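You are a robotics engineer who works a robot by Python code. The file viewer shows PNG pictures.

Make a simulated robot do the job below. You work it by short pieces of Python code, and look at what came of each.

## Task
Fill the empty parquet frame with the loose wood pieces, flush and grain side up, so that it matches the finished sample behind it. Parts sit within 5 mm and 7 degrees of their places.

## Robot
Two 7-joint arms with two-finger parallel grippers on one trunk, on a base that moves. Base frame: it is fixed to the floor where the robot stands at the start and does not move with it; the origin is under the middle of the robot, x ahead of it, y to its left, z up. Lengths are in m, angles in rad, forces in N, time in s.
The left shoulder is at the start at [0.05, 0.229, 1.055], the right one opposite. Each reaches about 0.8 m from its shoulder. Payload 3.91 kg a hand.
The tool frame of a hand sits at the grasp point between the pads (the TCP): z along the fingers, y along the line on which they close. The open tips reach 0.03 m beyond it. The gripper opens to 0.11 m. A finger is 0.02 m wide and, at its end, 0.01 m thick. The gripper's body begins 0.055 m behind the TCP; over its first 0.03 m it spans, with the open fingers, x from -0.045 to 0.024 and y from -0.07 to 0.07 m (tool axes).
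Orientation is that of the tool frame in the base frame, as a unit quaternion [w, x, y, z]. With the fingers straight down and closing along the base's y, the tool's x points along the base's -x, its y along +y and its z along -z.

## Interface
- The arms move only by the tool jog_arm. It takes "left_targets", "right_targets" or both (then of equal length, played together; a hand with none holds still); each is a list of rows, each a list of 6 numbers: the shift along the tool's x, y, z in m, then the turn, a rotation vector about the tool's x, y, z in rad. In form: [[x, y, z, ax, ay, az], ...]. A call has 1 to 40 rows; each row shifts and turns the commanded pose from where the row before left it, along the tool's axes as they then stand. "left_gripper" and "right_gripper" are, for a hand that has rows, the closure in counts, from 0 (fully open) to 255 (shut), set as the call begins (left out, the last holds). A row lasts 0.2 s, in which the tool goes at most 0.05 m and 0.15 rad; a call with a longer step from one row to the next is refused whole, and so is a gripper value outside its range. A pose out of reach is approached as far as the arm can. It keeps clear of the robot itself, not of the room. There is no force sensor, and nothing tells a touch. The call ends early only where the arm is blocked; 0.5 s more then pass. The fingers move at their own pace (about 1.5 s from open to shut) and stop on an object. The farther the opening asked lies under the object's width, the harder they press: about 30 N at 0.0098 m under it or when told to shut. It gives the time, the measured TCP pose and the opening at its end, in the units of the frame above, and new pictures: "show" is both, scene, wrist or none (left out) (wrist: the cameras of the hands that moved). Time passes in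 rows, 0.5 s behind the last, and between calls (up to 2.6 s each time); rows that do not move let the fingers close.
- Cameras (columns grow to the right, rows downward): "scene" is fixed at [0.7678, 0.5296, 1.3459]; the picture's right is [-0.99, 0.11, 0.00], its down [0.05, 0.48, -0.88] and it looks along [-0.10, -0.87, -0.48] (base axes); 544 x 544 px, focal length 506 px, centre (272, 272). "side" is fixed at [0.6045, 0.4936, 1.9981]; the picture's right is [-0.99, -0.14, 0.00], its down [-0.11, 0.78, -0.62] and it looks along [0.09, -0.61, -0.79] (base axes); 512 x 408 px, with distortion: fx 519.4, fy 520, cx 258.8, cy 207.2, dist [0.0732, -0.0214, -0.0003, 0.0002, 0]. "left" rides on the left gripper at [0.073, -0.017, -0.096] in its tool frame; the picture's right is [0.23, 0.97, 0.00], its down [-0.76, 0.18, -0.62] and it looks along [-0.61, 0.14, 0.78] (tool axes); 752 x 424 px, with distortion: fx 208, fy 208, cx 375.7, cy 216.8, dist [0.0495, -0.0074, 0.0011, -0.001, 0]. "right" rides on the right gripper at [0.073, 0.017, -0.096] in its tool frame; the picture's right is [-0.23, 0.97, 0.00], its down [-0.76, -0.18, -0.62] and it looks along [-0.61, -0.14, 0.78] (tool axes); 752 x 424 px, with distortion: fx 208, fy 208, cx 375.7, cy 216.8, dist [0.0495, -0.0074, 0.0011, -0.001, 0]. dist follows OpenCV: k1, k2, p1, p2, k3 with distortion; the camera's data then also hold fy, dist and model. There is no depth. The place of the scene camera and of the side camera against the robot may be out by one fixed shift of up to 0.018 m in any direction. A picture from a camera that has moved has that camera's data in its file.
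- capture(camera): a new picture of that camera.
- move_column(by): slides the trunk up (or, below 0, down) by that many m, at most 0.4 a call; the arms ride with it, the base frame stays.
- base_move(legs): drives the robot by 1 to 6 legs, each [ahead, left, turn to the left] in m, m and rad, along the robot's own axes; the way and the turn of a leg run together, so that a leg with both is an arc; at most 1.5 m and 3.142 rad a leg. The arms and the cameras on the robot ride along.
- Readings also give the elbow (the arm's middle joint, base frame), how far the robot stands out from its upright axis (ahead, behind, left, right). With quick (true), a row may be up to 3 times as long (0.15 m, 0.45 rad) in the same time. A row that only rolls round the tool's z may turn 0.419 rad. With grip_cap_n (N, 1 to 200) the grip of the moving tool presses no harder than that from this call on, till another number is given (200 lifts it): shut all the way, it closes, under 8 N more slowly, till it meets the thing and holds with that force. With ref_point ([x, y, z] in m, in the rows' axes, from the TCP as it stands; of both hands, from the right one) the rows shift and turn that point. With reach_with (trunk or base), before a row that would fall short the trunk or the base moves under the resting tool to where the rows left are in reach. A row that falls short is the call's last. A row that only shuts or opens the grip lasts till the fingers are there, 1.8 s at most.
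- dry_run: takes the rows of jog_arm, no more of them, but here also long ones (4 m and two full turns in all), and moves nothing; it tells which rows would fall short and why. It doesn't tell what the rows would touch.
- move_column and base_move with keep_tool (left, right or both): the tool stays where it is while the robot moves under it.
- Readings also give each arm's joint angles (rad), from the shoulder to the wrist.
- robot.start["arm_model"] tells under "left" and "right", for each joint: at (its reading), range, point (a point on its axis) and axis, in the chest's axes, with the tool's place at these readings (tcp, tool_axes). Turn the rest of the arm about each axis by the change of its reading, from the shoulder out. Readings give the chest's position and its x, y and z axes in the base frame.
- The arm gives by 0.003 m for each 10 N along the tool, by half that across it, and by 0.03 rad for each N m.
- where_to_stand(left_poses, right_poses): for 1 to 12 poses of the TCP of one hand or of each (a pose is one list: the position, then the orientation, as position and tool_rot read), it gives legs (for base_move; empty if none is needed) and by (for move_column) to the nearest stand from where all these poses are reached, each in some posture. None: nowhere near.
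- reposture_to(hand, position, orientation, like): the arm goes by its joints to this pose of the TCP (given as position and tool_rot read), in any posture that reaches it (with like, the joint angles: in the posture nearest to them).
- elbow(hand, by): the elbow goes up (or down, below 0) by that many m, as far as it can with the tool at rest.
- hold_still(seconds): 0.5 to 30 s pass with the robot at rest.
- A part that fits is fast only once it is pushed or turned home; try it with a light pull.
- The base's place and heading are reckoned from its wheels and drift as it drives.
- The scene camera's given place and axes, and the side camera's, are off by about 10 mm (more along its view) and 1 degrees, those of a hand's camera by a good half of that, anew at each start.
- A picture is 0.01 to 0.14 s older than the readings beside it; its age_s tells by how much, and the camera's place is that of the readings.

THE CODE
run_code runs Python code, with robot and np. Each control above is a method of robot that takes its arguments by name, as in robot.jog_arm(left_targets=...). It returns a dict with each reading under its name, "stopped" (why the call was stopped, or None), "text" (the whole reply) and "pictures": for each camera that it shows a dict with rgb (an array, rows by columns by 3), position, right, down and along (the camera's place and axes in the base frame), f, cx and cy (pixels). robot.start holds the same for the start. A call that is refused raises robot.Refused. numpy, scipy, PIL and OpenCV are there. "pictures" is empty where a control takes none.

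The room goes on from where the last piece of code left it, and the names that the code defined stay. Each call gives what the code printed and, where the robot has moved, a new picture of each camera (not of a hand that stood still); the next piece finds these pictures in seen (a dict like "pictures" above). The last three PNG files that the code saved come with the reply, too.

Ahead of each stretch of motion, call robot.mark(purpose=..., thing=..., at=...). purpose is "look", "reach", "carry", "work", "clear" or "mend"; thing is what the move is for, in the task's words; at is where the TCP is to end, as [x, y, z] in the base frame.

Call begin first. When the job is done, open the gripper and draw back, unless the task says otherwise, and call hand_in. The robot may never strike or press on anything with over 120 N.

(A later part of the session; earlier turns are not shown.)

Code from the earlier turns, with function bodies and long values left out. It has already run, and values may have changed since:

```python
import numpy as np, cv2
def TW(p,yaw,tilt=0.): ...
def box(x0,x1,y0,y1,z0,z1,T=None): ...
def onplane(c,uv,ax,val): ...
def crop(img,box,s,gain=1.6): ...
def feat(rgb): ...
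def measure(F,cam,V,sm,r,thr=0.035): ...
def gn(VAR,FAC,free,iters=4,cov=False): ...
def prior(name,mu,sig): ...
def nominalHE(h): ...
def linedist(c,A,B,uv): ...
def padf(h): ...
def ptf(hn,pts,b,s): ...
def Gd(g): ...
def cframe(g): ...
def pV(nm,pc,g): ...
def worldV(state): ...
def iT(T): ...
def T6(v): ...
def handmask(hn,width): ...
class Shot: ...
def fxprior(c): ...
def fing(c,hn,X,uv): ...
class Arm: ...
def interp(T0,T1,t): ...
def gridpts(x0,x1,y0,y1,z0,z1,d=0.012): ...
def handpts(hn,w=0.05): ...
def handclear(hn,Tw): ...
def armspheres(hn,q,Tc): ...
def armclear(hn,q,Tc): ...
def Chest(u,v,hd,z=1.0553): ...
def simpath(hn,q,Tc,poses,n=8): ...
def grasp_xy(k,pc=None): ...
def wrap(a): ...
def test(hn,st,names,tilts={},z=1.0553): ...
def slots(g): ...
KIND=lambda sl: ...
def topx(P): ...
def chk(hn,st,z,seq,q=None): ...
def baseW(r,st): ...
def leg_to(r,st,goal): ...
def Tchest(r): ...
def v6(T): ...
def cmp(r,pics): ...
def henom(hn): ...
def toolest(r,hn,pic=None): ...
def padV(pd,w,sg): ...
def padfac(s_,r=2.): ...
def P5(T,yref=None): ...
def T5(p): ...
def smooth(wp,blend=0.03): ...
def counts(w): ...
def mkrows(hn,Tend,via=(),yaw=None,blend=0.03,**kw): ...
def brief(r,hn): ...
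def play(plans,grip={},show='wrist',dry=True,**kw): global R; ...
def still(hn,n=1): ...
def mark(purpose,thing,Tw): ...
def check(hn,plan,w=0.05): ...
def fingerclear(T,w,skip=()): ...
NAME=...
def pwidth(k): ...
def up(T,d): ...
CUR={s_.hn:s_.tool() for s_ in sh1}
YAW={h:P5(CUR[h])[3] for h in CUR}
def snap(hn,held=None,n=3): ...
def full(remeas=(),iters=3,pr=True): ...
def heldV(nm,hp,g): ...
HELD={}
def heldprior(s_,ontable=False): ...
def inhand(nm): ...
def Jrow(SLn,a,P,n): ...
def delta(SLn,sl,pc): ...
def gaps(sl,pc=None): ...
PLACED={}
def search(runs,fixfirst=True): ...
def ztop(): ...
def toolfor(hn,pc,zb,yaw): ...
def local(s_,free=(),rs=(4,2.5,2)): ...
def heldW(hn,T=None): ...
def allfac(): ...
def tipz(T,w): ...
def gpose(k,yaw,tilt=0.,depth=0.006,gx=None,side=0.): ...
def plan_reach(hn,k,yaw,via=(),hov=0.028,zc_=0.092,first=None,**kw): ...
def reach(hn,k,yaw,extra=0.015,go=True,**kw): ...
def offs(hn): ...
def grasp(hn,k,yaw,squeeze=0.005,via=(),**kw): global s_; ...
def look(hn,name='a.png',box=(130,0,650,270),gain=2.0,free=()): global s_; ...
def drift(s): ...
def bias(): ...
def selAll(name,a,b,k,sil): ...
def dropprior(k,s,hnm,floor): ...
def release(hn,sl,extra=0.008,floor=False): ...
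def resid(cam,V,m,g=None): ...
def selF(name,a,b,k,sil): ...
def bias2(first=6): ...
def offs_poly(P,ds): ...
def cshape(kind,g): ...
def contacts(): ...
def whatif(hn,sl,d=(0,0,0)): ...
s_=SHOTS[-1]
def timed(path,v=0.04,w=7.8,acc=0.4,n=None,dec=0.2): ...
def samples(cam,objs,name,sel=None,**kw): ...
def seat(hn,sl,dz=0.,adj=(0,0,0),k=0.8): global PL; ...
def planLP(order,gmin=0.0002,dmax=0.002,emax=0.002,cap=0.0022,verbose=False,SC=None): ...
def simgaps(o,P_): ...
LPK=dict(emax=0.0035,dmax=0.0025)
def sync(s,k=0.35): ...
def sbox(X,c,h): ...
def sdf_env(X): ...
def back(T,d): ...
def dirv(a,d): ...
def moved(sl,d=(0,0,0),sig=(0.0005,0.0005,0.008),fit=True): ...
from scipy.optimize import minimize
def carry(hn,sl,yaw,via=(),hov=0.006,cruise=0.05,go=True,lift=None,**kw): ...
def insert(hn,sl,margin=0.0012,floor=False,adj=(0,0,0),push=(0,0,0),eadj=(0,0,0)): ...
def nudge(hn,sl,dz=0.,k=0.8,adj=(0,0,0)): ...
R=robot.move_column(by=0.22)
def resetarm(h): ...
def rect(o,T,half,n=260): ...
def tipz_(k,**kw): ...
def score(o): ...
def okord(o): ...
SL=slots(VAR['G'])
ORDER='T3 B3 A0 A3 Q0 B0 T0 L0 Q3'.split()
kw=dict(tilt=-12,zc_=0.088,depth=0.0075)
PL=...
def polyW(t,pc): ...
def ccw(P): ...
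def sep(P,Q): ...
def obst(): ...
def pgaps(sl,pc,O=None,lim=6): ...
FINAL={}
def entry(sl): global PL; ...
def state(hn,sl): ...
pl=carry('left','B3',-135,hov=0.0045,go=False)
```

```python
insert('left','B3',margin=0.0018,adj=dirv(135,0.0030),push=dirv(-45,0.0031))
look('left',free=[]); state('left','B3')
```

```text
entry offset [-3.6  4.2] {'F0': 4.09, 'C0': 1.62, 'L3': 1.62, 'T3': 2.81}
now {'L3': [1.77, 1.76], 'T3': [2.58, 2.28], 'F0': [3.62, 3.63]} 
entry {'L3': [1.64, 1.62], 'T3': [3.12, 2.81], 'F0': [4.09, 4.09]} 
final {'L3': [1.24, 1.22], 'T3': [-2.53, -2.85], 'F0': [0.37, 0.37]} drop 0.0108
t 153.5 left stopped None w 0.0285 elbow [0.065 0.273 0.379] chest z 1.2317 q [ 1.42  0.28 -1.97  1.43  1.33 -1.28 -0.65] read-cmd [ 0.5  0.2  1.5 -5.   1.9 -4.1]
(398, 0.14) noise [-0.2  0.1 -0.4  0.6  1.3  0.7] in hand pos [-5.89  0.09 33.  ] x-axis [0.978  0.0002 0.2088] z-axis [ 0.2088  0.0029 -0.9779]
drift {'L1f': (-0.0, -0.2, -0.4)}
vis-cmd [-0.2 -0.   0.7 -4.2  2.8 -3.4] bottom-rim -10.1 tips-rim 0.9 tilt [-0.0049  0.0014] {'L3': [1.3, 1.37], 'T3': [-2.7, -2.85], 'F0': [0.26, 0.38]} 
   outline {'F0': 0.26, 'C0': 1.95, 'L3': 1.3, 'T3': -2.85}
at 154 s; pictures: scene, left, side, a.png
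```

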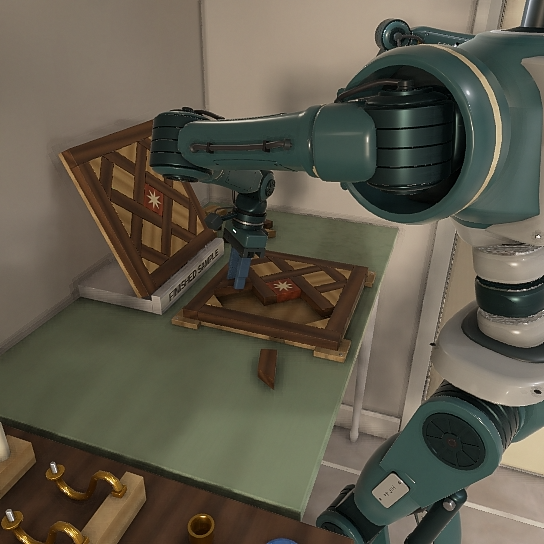

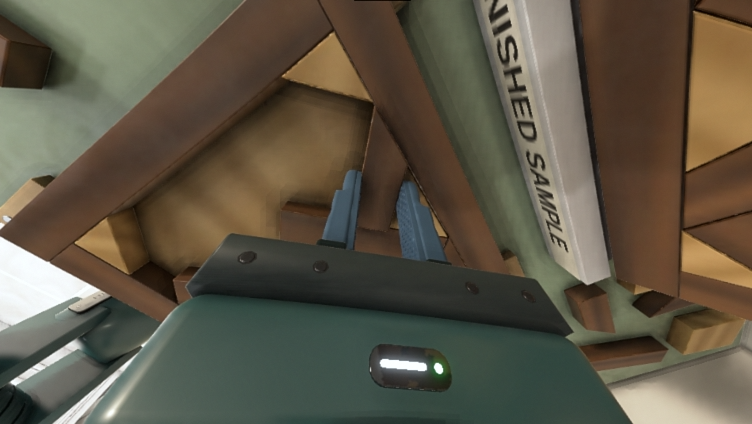

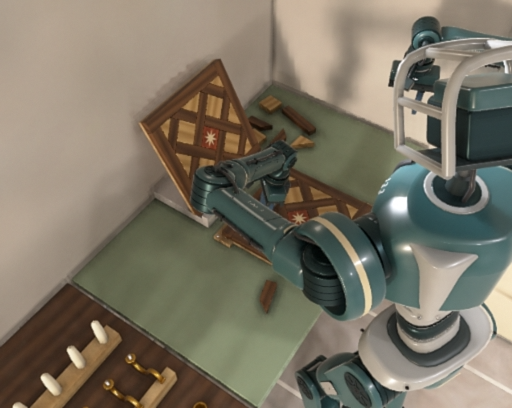

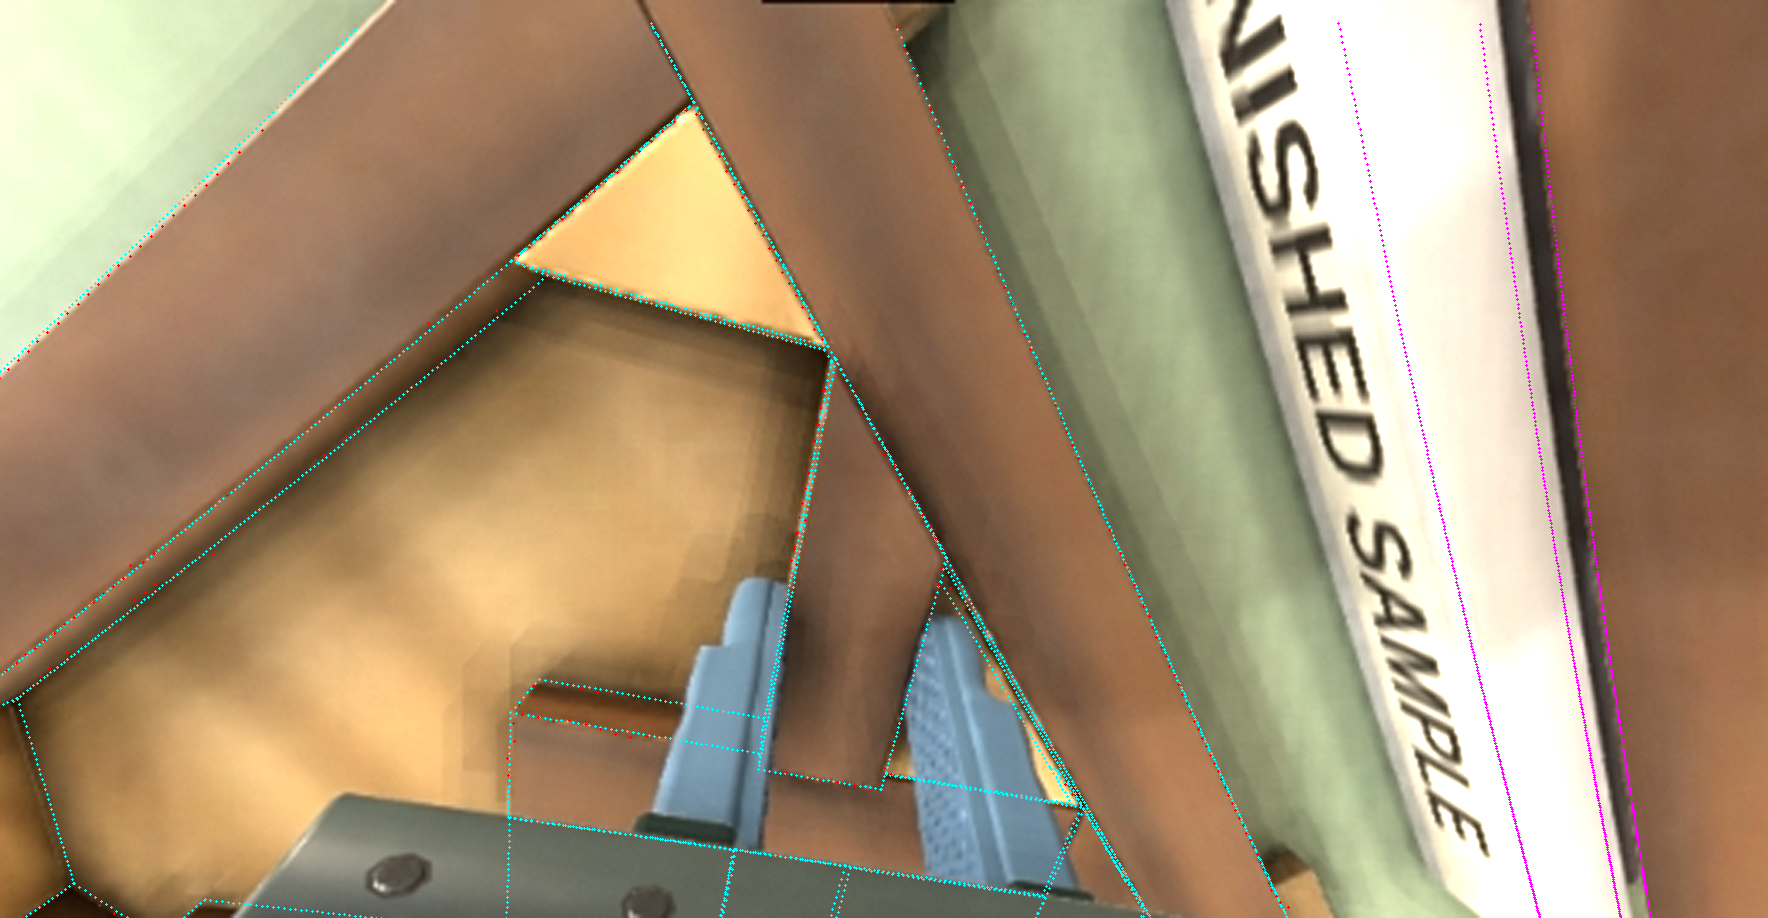

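```python
moved('T3',dirv(-45,0.0028)+[0,0,-0.004],sig=(0.0003,0.0003,0.005)); sync(s_); release('left','B3',0.008)
whatif_=planLP(ORDER,**LPK)
for y1,y2 in((-75,45),(-255,-135)):
    pl=reach('left','S3',y1,go=False,zc_=0.088); 
    Tg,y=gpose('S3',y1); Ta=TW((*grasp_xy('S3',SL['A0']),0.06),y2)
    rows=pl[0]+[[float(x) for x in v6(iT(a)@b)] for a,b in zip([pl[1][-1],Tg,up(Tg,.05),interp(up(Tg,.05),up(Ta,.035),0.5),up(Ta,.035)],[Tg,up(Tg,.05),interp(up(Tg,.05),up(Ta,.035),0.5),up(Ta,.035),Ta])]
    print(robot.dry_run(left_targets=rows)['text'])
```

```text
T3 moved by [ 1.8 -2.  -7.1] {'L3': [0.17, 0.28], 'F0': [1.36, 1.24]}
arm error now [ 0.27 -0.25 -0.61] [-1.4 -4.5  2.1]
t 154.1 left stopped None w 0.0376 elbow [0.065 0.273 0.379] chest z 1.2317 q [ 1.42  0.28 -1.97  1.43  1.33 -1.28 -0.65] read-cmd [ 0.2  0.3  1.  -3.4  1.5 -2.8]
(404, 0.12) noise [ 0.   0.2 -0.3  0.1  0.7  0.3] 
drift {'L1f': (-0.1, -0.0, 2.0), 'T2ff': (-0.1, -0.2, 5.1), 'S4f': (-0.1, 0.1, -1.5)}
moved [-0.5  0.5  1.2] {'L3': [1.28, 1.39], 'T3': [0.46, 0.77], 'F0': [0.75, 0.92]}
arm error now [ 0.23 -0.26 -0.55] [-1.5 -3.3  1.6]
clear {'A0': 0.7, 'A3': 2.2, 'Q0': 2.2, 'B0': 2.2, 'T0': 2.2, 'L0': 1.0, 'Q3': 1.5}
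check left 12 rows; err 0.000 q [ 1.32  1.04 -2.05  2.35  0.96 -1.2   0.61] elbow [0.025 0.502 0.381] arm [0.263 0.442 0.19  0.206 0.177] hand [0.259 0.451 0.103 0.08 ]
fingers {'S3': 0.0075}
every row is in reach
check left 20 rows; err 0.000 q [ 1.67  0.88 -2.45  2.35  0.98 -0.98 -2.37] elbow [0.052 0.457 0.438] arm [0.262 0.442 0.191 0.206 0.177] hand [0.258 0.451 0.103 0.08 ]
fingers {'S3': 0.0075}
every row is in reach
at 154 s; pictures: scene, left, side, b.png
```

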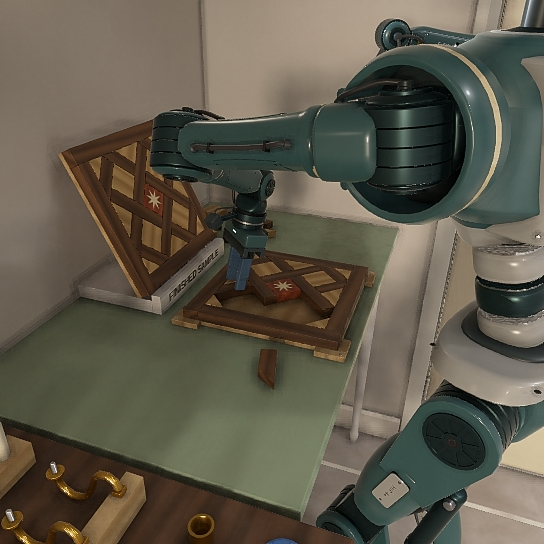

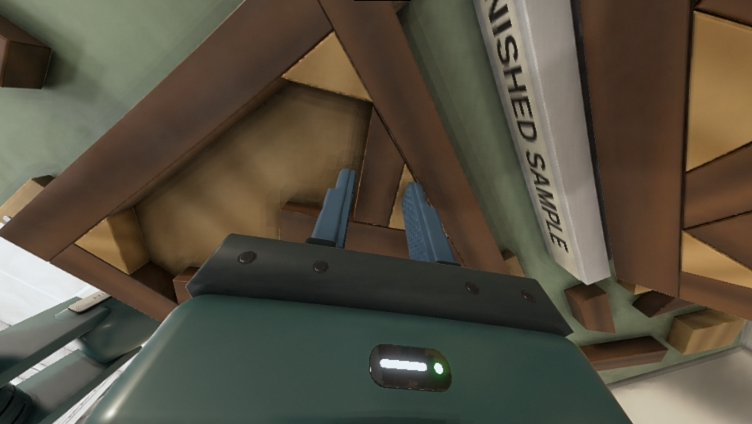

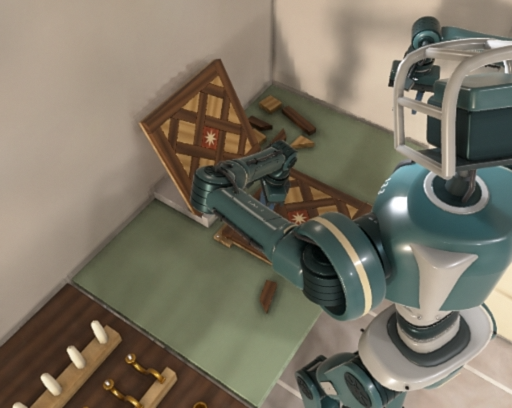

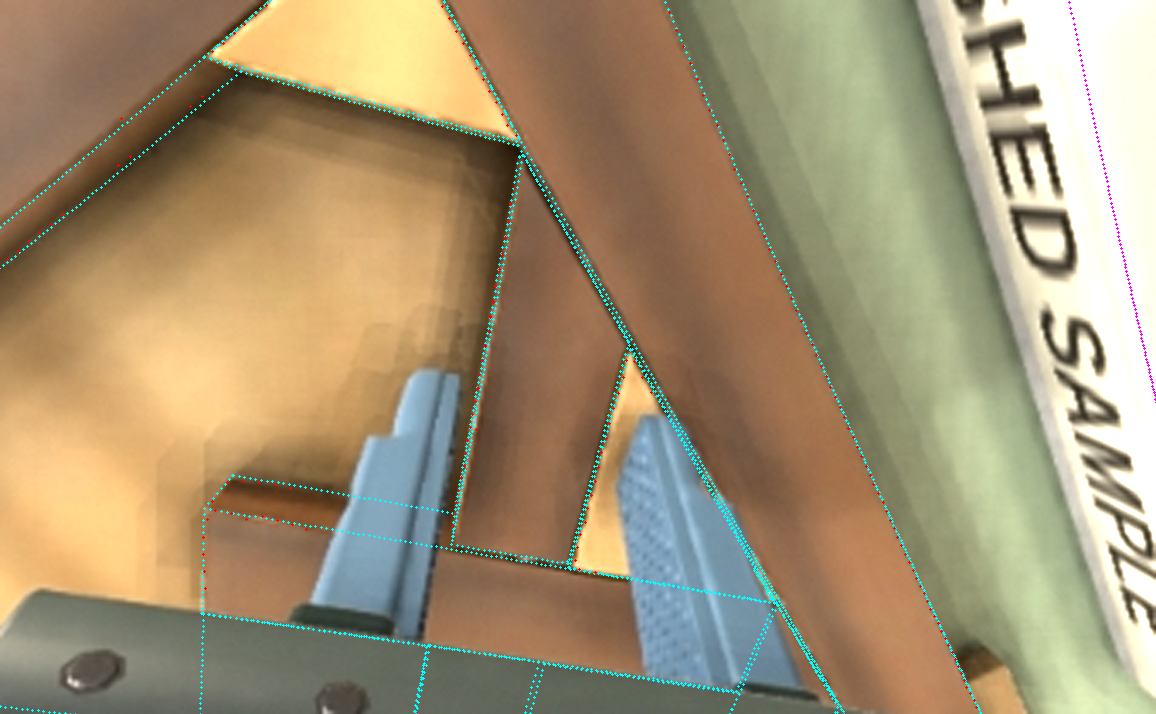

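```python
O=obst(); O={k:O[k] for k in('F1','C1','F2','L1','T1','X')}
def ming(pc): P=ccw(polyW('S',pc)); return min(sep(P,Q) for Q in O.values())*1e3
def bestat(th,x0=(0,0)):
    f=lambda e:np.log(sum(np.exp(-sep(ccw(polyW('S',SL['A0']+[e[0]*1e-3,e[1]*1e-3,th])),Q)*1e3/0.1) for Q in O.values()))
    r=minimize(f,x0,method='Nelder-Mead',options=dict(xatol=0.01,fatol=0.005,initial_simplex=np.array(x0)+np.array([[0,0],[1,0],[0,1.]]))); return r.x
for sg in(1,-1):
    x=(0,0)
    for th in sg*np.array([0,0.02,0.04,0.06,0.08,0.1,0.13,0.16,0.2,0.25]):
        x=bestat(th,x); pc=SL['A0']+[x[0]*1e-3,x[1]*1e-3,th]; print('%.2f'%th,x.round(1),pgaps('A0',pc,O))
        if ming(pc)<0: break
```

```text
0.00 [ 0.1 -0.2] {'F1': 0.82, 'C1': 0.7, 'F2': 0.82, 'L1': 0.67, 'T1': 2.29}
0.02 [-0.1  0. ] {'F1': 0.42, 'C1': -0.15, 'F2': 0.8, 'L1': -0.15, 'T1': 2.59}
-0.00 [ 0.1 -0.2] {'F1': 0.82, 'C1': 0.7, 'F2': 0.82, 'L1': 0.67, 'T1': 2.29}
-0.02 [ 1.1 -0. ] {'F1': 0.84, 'C1': 0.76, 'F2': 0.85, 'L1': 0.71, 'T1': 2.86}
-0.04 [2.1 0.2] {'F1': 0.86, 'C1': 0.8, 'F2': 0.88, 'L1': 0.75, 'T1': 3.45}
-0.06 [3.2 0.3] {'F1': 0.89, 'C1': 0.87, 'F2': 0.93, 'L1': 0.8, 'T1': 4.07}
-0.08 [4.2 0.5] {'F1': 0.96, 'C1': 0.95, 'F2': 0.98, 'L1': 0.87, 'T1': 4.7}
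-0.10 [5.2 0.7] {'F1': 1.03, 'C1': 1.04, 'F2': 1.07, 'L1': 0.96, 'T1': 5.36}
-0.13 [6.8 0.9] {'F1': 1.19, 'C1': 1.22, 'F2': 1.24, 'L1': 1.13}
-0.16 [8.3 1.1] {'F1': 1.39, 'C1': 1.44, 'F2': 1.44, 'L1': 1.34}
-0.20 [10.5  1.3] {'F1': 1.74, 'C1': 1.8, 'F2': 1.8, 'L1': 1.69}
-0.25 [13.2  1.6] {'F1': 2.28, 'C1': 2.35, 'F2': 2.36, 'L1': 2.24}
at 154 s; pictures: none, as the robot has not moved
```

```python
reach('left','S3',-75,zc_=0.088); look('left',free=['S3'])
```

```text
check left 12 rows; err 0.000 q [ 1.32  1.04 -2.05  2.35  0.96 -1.2   0.61] elbow [0.025 0.502 0.381] arm [0.263 0.442 0.19  0.206 0.177] hand [0.259 0.451 0.103 0.08 ]
fingers {'S3': 0.0075}
t 156.8 left stopped None w 0.0436 elbow [0.022 0.503 0.382] chest z 1.2339 q [ 1.31  1.05 -2.03  2.35  0.97 -1.2   0.6 ] read-cmd [ 1.2  0.1 -1.7  3.5 -1.   1.3]
(89, 0.11) noise [-0.2  0.6  0.1 -0.2 -0.2  0.3]
at 157 s; pictures: scene, left, side, a.png
```

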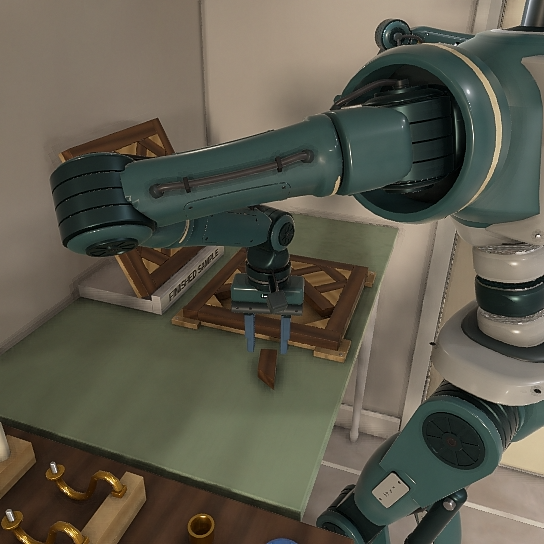

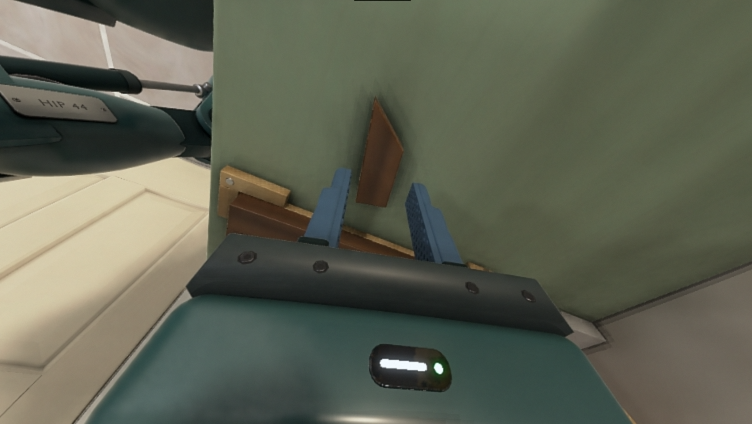

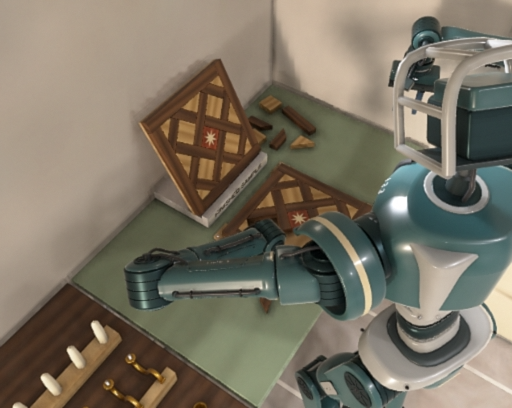

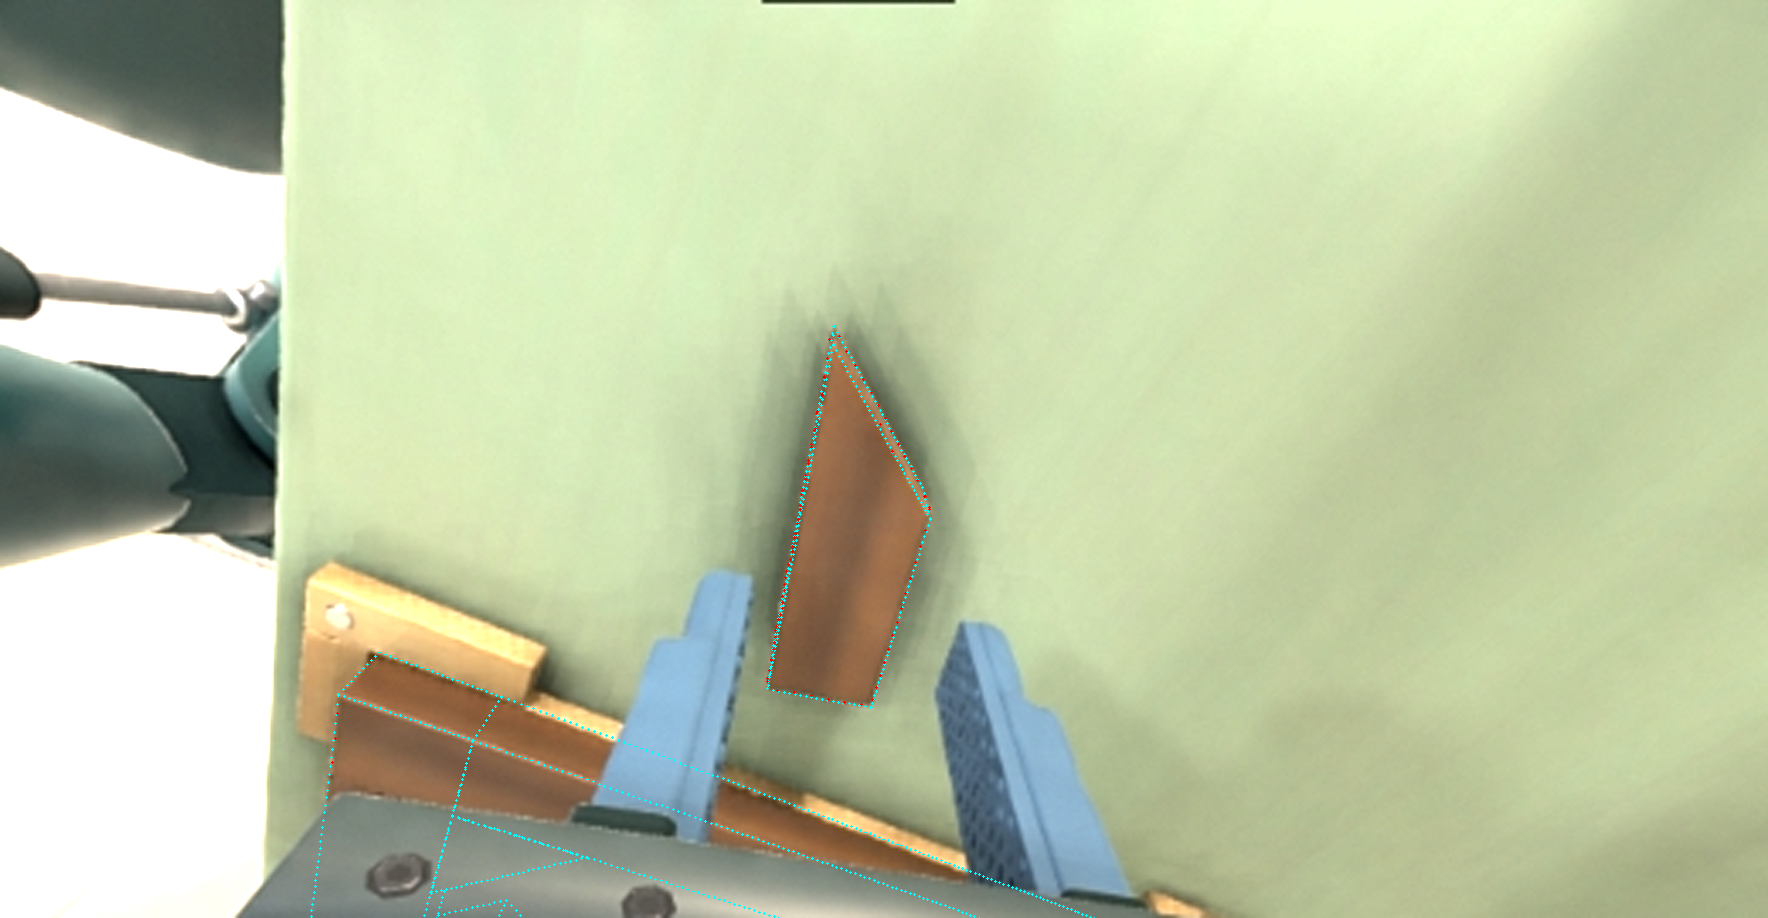

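```python
grasp('left','S3',-75,squeeze=0.006)
x=bestat(-0.22,(11.5,1.4)); FINAL['A0']=SL['A0']+[x[0]*1e-3,x[1]*1e-3,-0.22]
pl=carry('left','A0',45-12.6,hov=0.005,go=False); print(robot.dry_run(left_targets=pl[0])['text'])
```

```text
arm error now [0.15 0.13 1.27] [-1.9  1.9 -0.9]
fingers {'S3': 0.0073}
t 157.8 left stopped None w 0.0436 elbow [0.026 0.496 0.37 ] chest z 1.2359 q [ 1.25  1.   -2.07  2.28  0.9  -1.14  0.61] read-cmd [-0.2 -0.3 -0.8  2.6 -0.1 -0.5]
t 158.5 left stopped None w 0.0285 elbow [0.025 0.497 0.367] chest z 1.2359 q [ 1.25  1.   -2.07  2.28  0.9  -1.14  0.61] read-cmd [-0.2 -0.3 -0.8  2.6 -0.1 -0.5]
(63, 0.07) in hand pos [-5.67  0.06 34.21] x-axis [ 1.      0.0004 -0.0001] z-axis [-0.0001 -0.0014 -1.    ] width 0.0291
arm error now [-0.13 -0.23  0.33] [-0.9  1.4  0.7]
entry offset [0.2 0. ] {'F1': 1.94, 'C1': 2.15, 'F2': 2.22, 'L1': 1.78}
entry {'L1': [6.33, -0.19], 'F1': [1.25], 'C1': [13.96, 1.64], 'F2': [10.43, 1.12]}
check left 18 rows; err 0.000 q [ 1.07  0.53 -1.67  2.1   1.02 -1.5   2.63] elbow [0.042 0.361 0.3  ] arm [0.285 0.53  0.276 0.281 0.165] hand [0.394 0.501 0.237 0.215]
piece passes {}
every row is in reach
at 159 s; pictures: scene, left, side, b.png
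```

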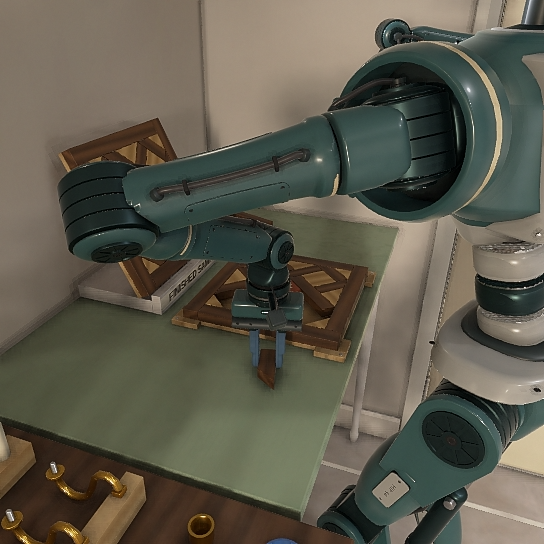

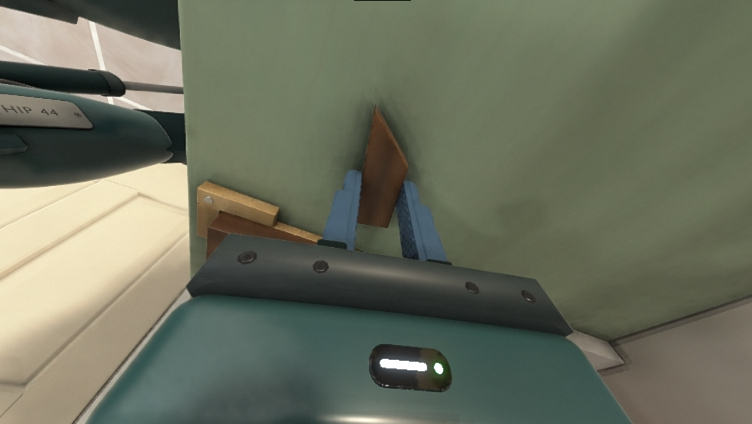

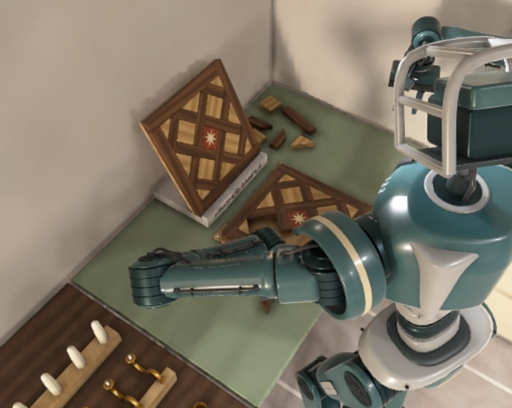

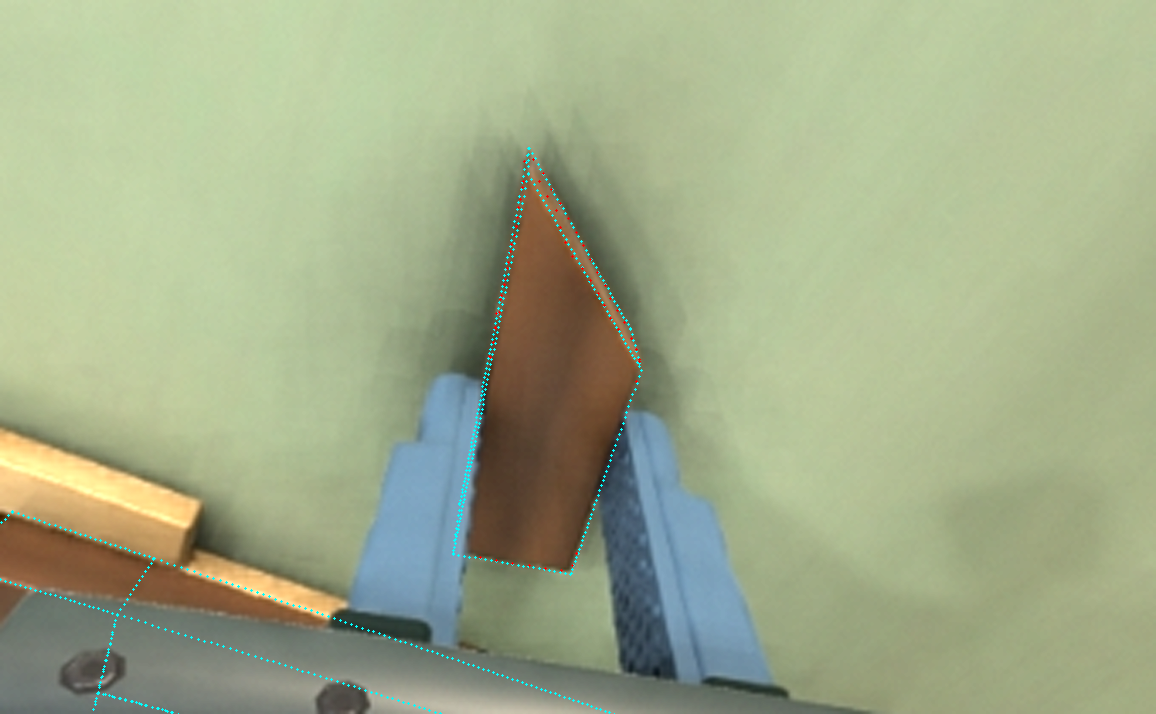

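```python
carry('left','A0',45-12.6,hov=0.005); look('left',free=list(PLACED.values()),gain=1.6); sync(s_); state('left','A0')
```

```text
entry offset [0.2 0. ] {'F1': 1.94, 'C1': 2.15, 'F2': 2.22, 'L1': 1.78}
entry {'L1': [6.33, -0.19], 'F1': [1.25], 'C1': [13.96, 1.64], 'F2': [10.43, 1.12]}
check left 18 rows; err 0.000 q [ 1.07  0.53 -1.67  2.1   1.02 -1.5   2.63] elbow [0.042 0.361 0.3  ] arm [0.285 0.53  0.276 0.281 0.165] hand [0.394 0.501 0.237 0.215]
piece passes {}
t 162.5 left stopped None w 0.0285 elbow [0.038 0.363 0.299] chest z 1.2328 q [ 1.06  0.53 -1.66  2.1   1.02 -1.5   2.62] read-cmd [-0.8  0.6  1.2 -0.3  0.5  3.6]
(594, 0.14) noise [-0.5  0.5 -0.5 -0.7 -0.6  1.1] in hand pos [-5.63  0.09 34.19] x-axis [ 1.      0.0001 -0.    ] z-axis [-0.     -0.0016 -1.    ]
drift {'T4f': (0.1, 0.1, -4.6), 'Q3f': (0.0, 0.1, 0.2), 'L4f': (-0.2, -0.3, -5.0), 'T1ff': (-0.1, 0.2, -3.8), 'Q1f': (0.0, -0.5, 1.1), 'Xff': (0.4, -0.4, -3.0), 'L1f': (-0.0, 0.1, 5.0), 'T2ff': (0.4, -0.1, 5.7)}
arm error now [ 0.42  1.19 -0.41] [ 1.4  0.8 -4.6]
vis-cmd [-0.6  0.5  0.3 -1.6 -0.1  4.6] bottom-rim 4.4 tips-rim 17.6 tilt [ 0.0007 -0.002 ] {'L1': [7.34, 0.67], 'F1': [-0.21], 'C1': [13.39, 0.78], 'F2': [10.88, 1.36]} 
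   outline {'F1': 0.52, 'C1': 1.32, 'F2': 2.5, 'L1': 2.98}
at 163 s; pictures: scene, left, side, a.png
```

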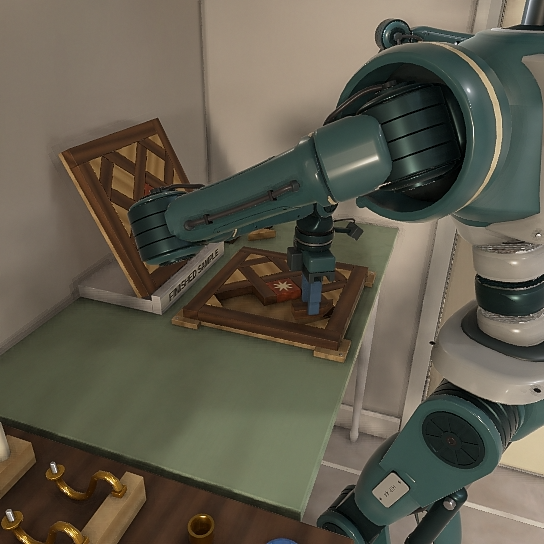

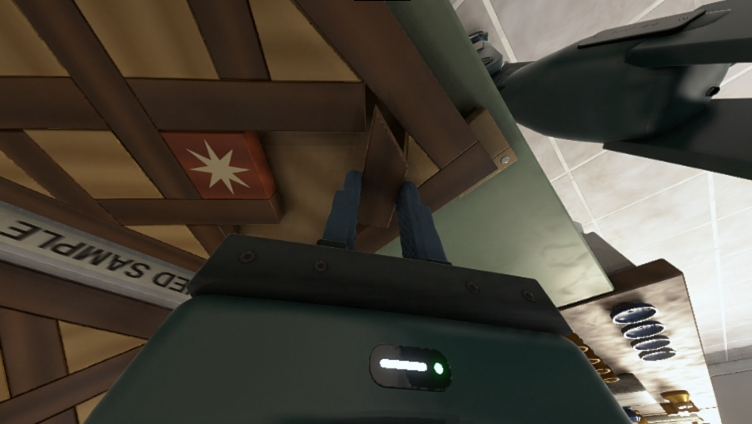

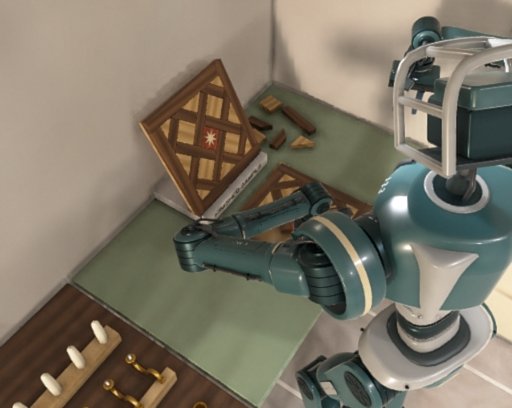

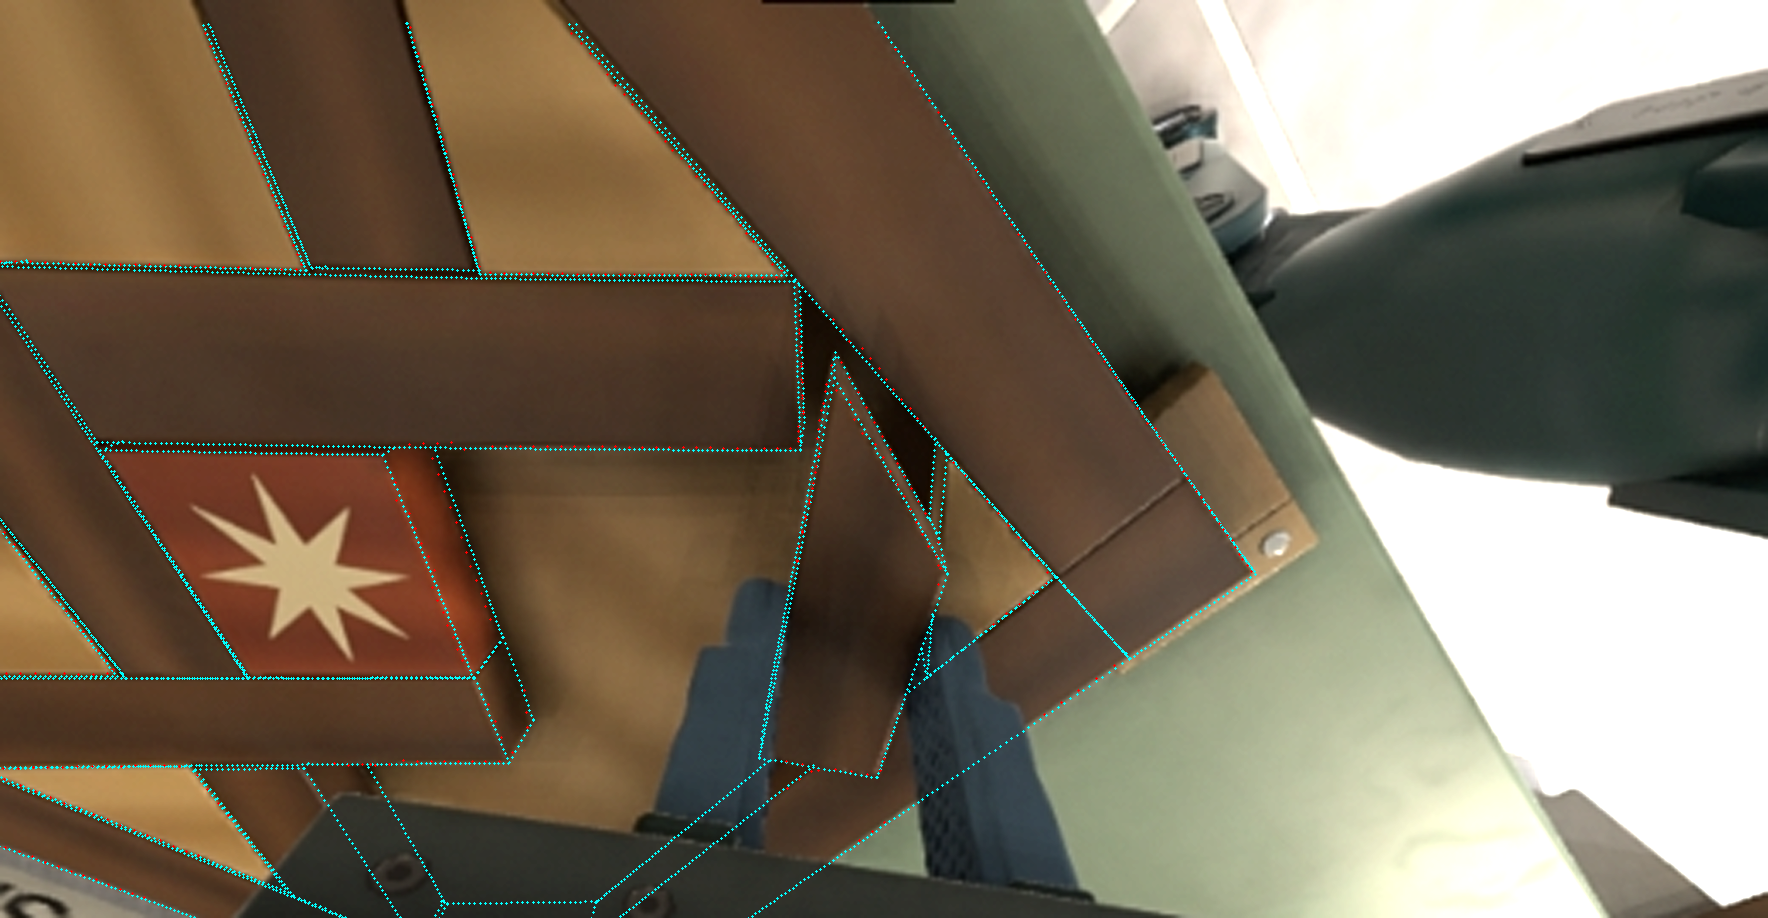

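```python
def follow(hn,poses,depths,yaw0,margin=0.0016):
    Ts=[]; y=yaw0
    for pc,dp in zip(poses,depths):
        T=toolfor(hn,pc,ztop()-dp,y); y=P5(T,y)[3]; T=up(T,max(0,ztop()+margin-tipz(T,R[hn+'_width']))); Ts.append(T)
    rows=[[float(x) for x in v6(iT(a)@b)] for a,b in zip([CUR[hn]]+Ts,Ts)]; print((np.array(rows)*1e3).round(1))
    mark('carry',NAME[HELD[hn][0]],Ts[-1]); play({hn:(rows,Ts,y)},show=None)
O=obst(); O={k:O[k] for k in('F1','C1','F2','L1','T1','X')}
ths=[-0.22,-0.22,-0.20,-0.16,-0.11,-0.065,-0.025,0.]; dps=[-0.002,0.002,0.005,0.008,0.010,0.011,0.012,0.012]; ps=[]
for th in ths:
    x=bestat(th,(-52*th,-6*th)); ps.append(SL['A0']+[x[0]*1e-3,x[1]*1e-3,th])
ps[-1]=ps[-1]+dirv(135,0.0004); print(pgaps('A0',ps[-1]))
follow('left',ps,dps,YAW['left']); FINAL.pop('A0')
look('left',free=[]); state('left','A0'); whatif('left','A0')
```

```text
{'F1': 0.54, 'C1': 0.3, 'F2': 0.55, 'T1': 2.39, 'L1': 1.07}
[[  0.7  -0.4   2.6   0.5   0.4  -0.5]
 [  0.    0.    4.    0.    0.    0. ]
 [  1.    0.4   3.   -0.   -0.  -20. ]
 [  1.9   0.8   3.   -0.   -0.1 -40. ]
 [  2.3   1.    2.   -0.   -0.1 -50. ]
 [  2.    0.9   1.   -0.   -0.1 -45. ]
 [  1.8   0.9   0.7  -0.   -0.1 -40. ]
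 [  1.1   1.   -0.   -0.   -0.  -25. ]]
t 164.6 left stopped None w 0.0285 elbow [0.033 0.351 0.278] chest z 1.2349 q [ 1.    0.5  -1.66  2.08  0.96 -1.51  2.85] read-cmd [ 1.1 -0.9  0.4 -4.  -3.5  4.2]
(499, 0.14) noise [0.2 0.1 0.1 0.8 0.4 1.3] in hand pos [-5.59  0.07 34.16] x-axis [ 1.     -0.0002  0.0003] z-axis [ 0.0003 -0.0015 -1.    ]
drift {'T4f': (0.0, -0.0, -0.6), 'Q3f': (0.0, 0.1, -1.4), 'L4f': (-0.1, -0.1, 1.0), 'Q1f': (-0.4, 0.2, -0.4), 'Xff': (0.3, -0.3, -2.7), 'L1f': (-0.2, 0.1, -0.5), 'T2ff': (0.4, 0.0, 8.2)}
vis-cmd [ 1.1 -0.7  0.2 -3.2 -3.2  5.5] bottom-rim -11.8 tips-rim 1.4 tilt [-0.0004 -0.0047] {'L1': [0.78, 0.68], 'F1': [1.75], 'C1': [1.05, 0.75], 'F2': [0.18, -0.04]} 
   outline {'F1': 1.75, 'C1': 0.76, 'F2': -0.03, 'T1': 2.1, 'L1': 0.68}
offset [-0.5 -1.1 -5.2] clear {'A3': 2.2, 'Q0': 2.2, 'B0': 2.2, 'T0': 2.2, 'L0': 0.9, 'Q3': 1.4}
at 165 s; pictures: scene, left, side, a.png
```

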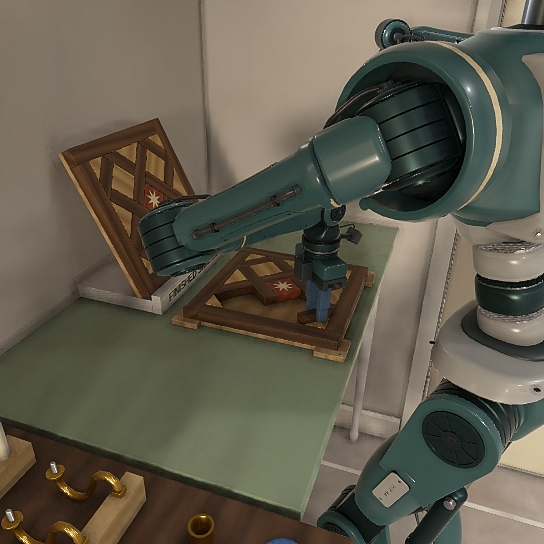

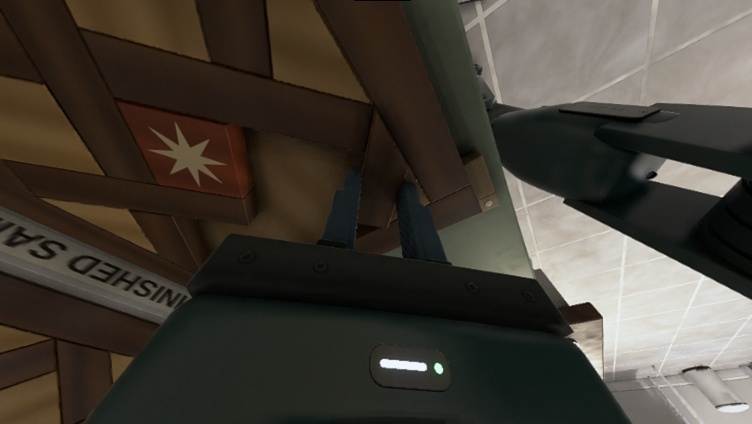

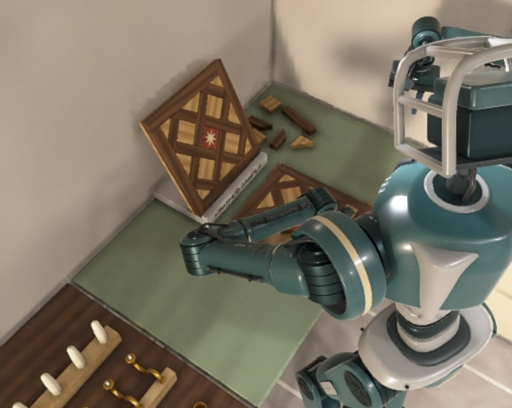

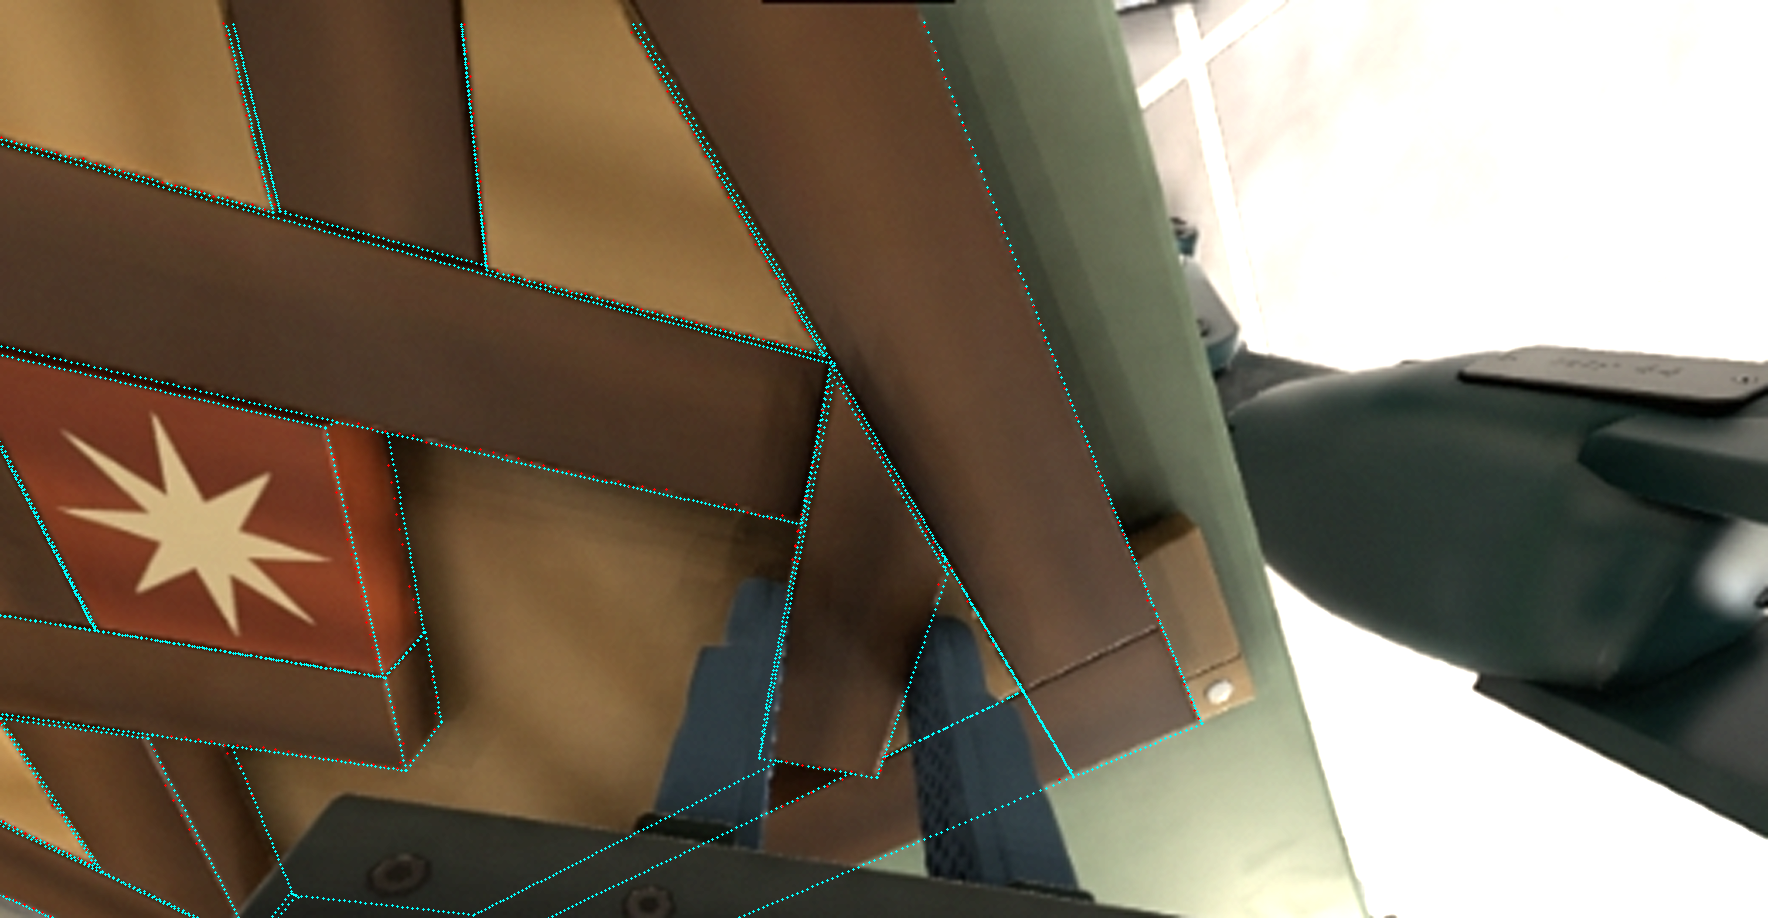

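```python
def shift(hn,sl,d,dz=0.):
    T=s_.tool(); row=np.r_[T[:3,:3].T@np.r_[d[:2],-dz],T[:3,:3].T@[0,0,d[2]]]; print('shift',(row*1e3).round(1))
    play({hn:([[float(x) for x in row]],[CUR[hn]@T6(row)],YAW[hn])},show=None,dry=False)
    look(hn,free=[]); state(hn,sl); whatif(hn,sl)
sync(s_); shift('left','A0',np.array([0.0002,0.0010,0.002]))
```

```text
arm error now [-0.12 -0.61 -0.21] [ 3.9  0.3 -5. ]
shift [-0.8  0.6  0.  -0.   0.  -2. ]
t 165.0 left stopped None w 0.0285 elbow [0.033 0.357 0.281] chest z 1.2349 q [ 1.    0.5  -1.66  2.08  0.95 -1.51  2.86] read-cmd [ 1.   0.4  0.2 -3.1 -0.1 -1.6]
(483, 0.15) noise [-0.2 -0.4  0.1  0.8 -0.5  0.8] in hand pos [-5.55  0.05 34.12] x-axis [ 1.     -0.0004  0.0007] z-axis [ 0.0007 -0.0014 -1.    ]
drift {'T4f': (-0.0, -0.0, -0.9), 'Q3f': (0.1, 0.1, 1.0), 'L4f': (-0.2, -0.2, -7.2), 'Q1f': (-0.4, 0.2, -1.3), 'Xff': (0.3, -0.3, -4.0), 'L1f': (-0.2, 0.1, 0.6), 'T2ff': (0.4, 0.1, 8.6)}
vis-cmd [ 0.8 -0.1  0.5 -1.8 -0.8 -1.2] bottom-rim -12.1 tips-rim 1.1 tilt [-0.0003 -0.0028] {'L1': [1.05, 1.21], 'F1': [0.85], 'C1': [0.04, 0.22], 'F2': [-0.02, 0.12]} 
   outline {'F1': 0.85, 'C1': 0.04, 'F2': -0.02, 'T1': 2.37, 'L1': 1.06}
offset [-0.8 -0.3  3.3] clear {'A3': 2.2, 'Q0': 2.2, 'B0': 2.2, 'T0': 2.2, 'L0': 1.0, 'Q3': 1.5}
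at 165 s; pictures: scene, side, a.png
```

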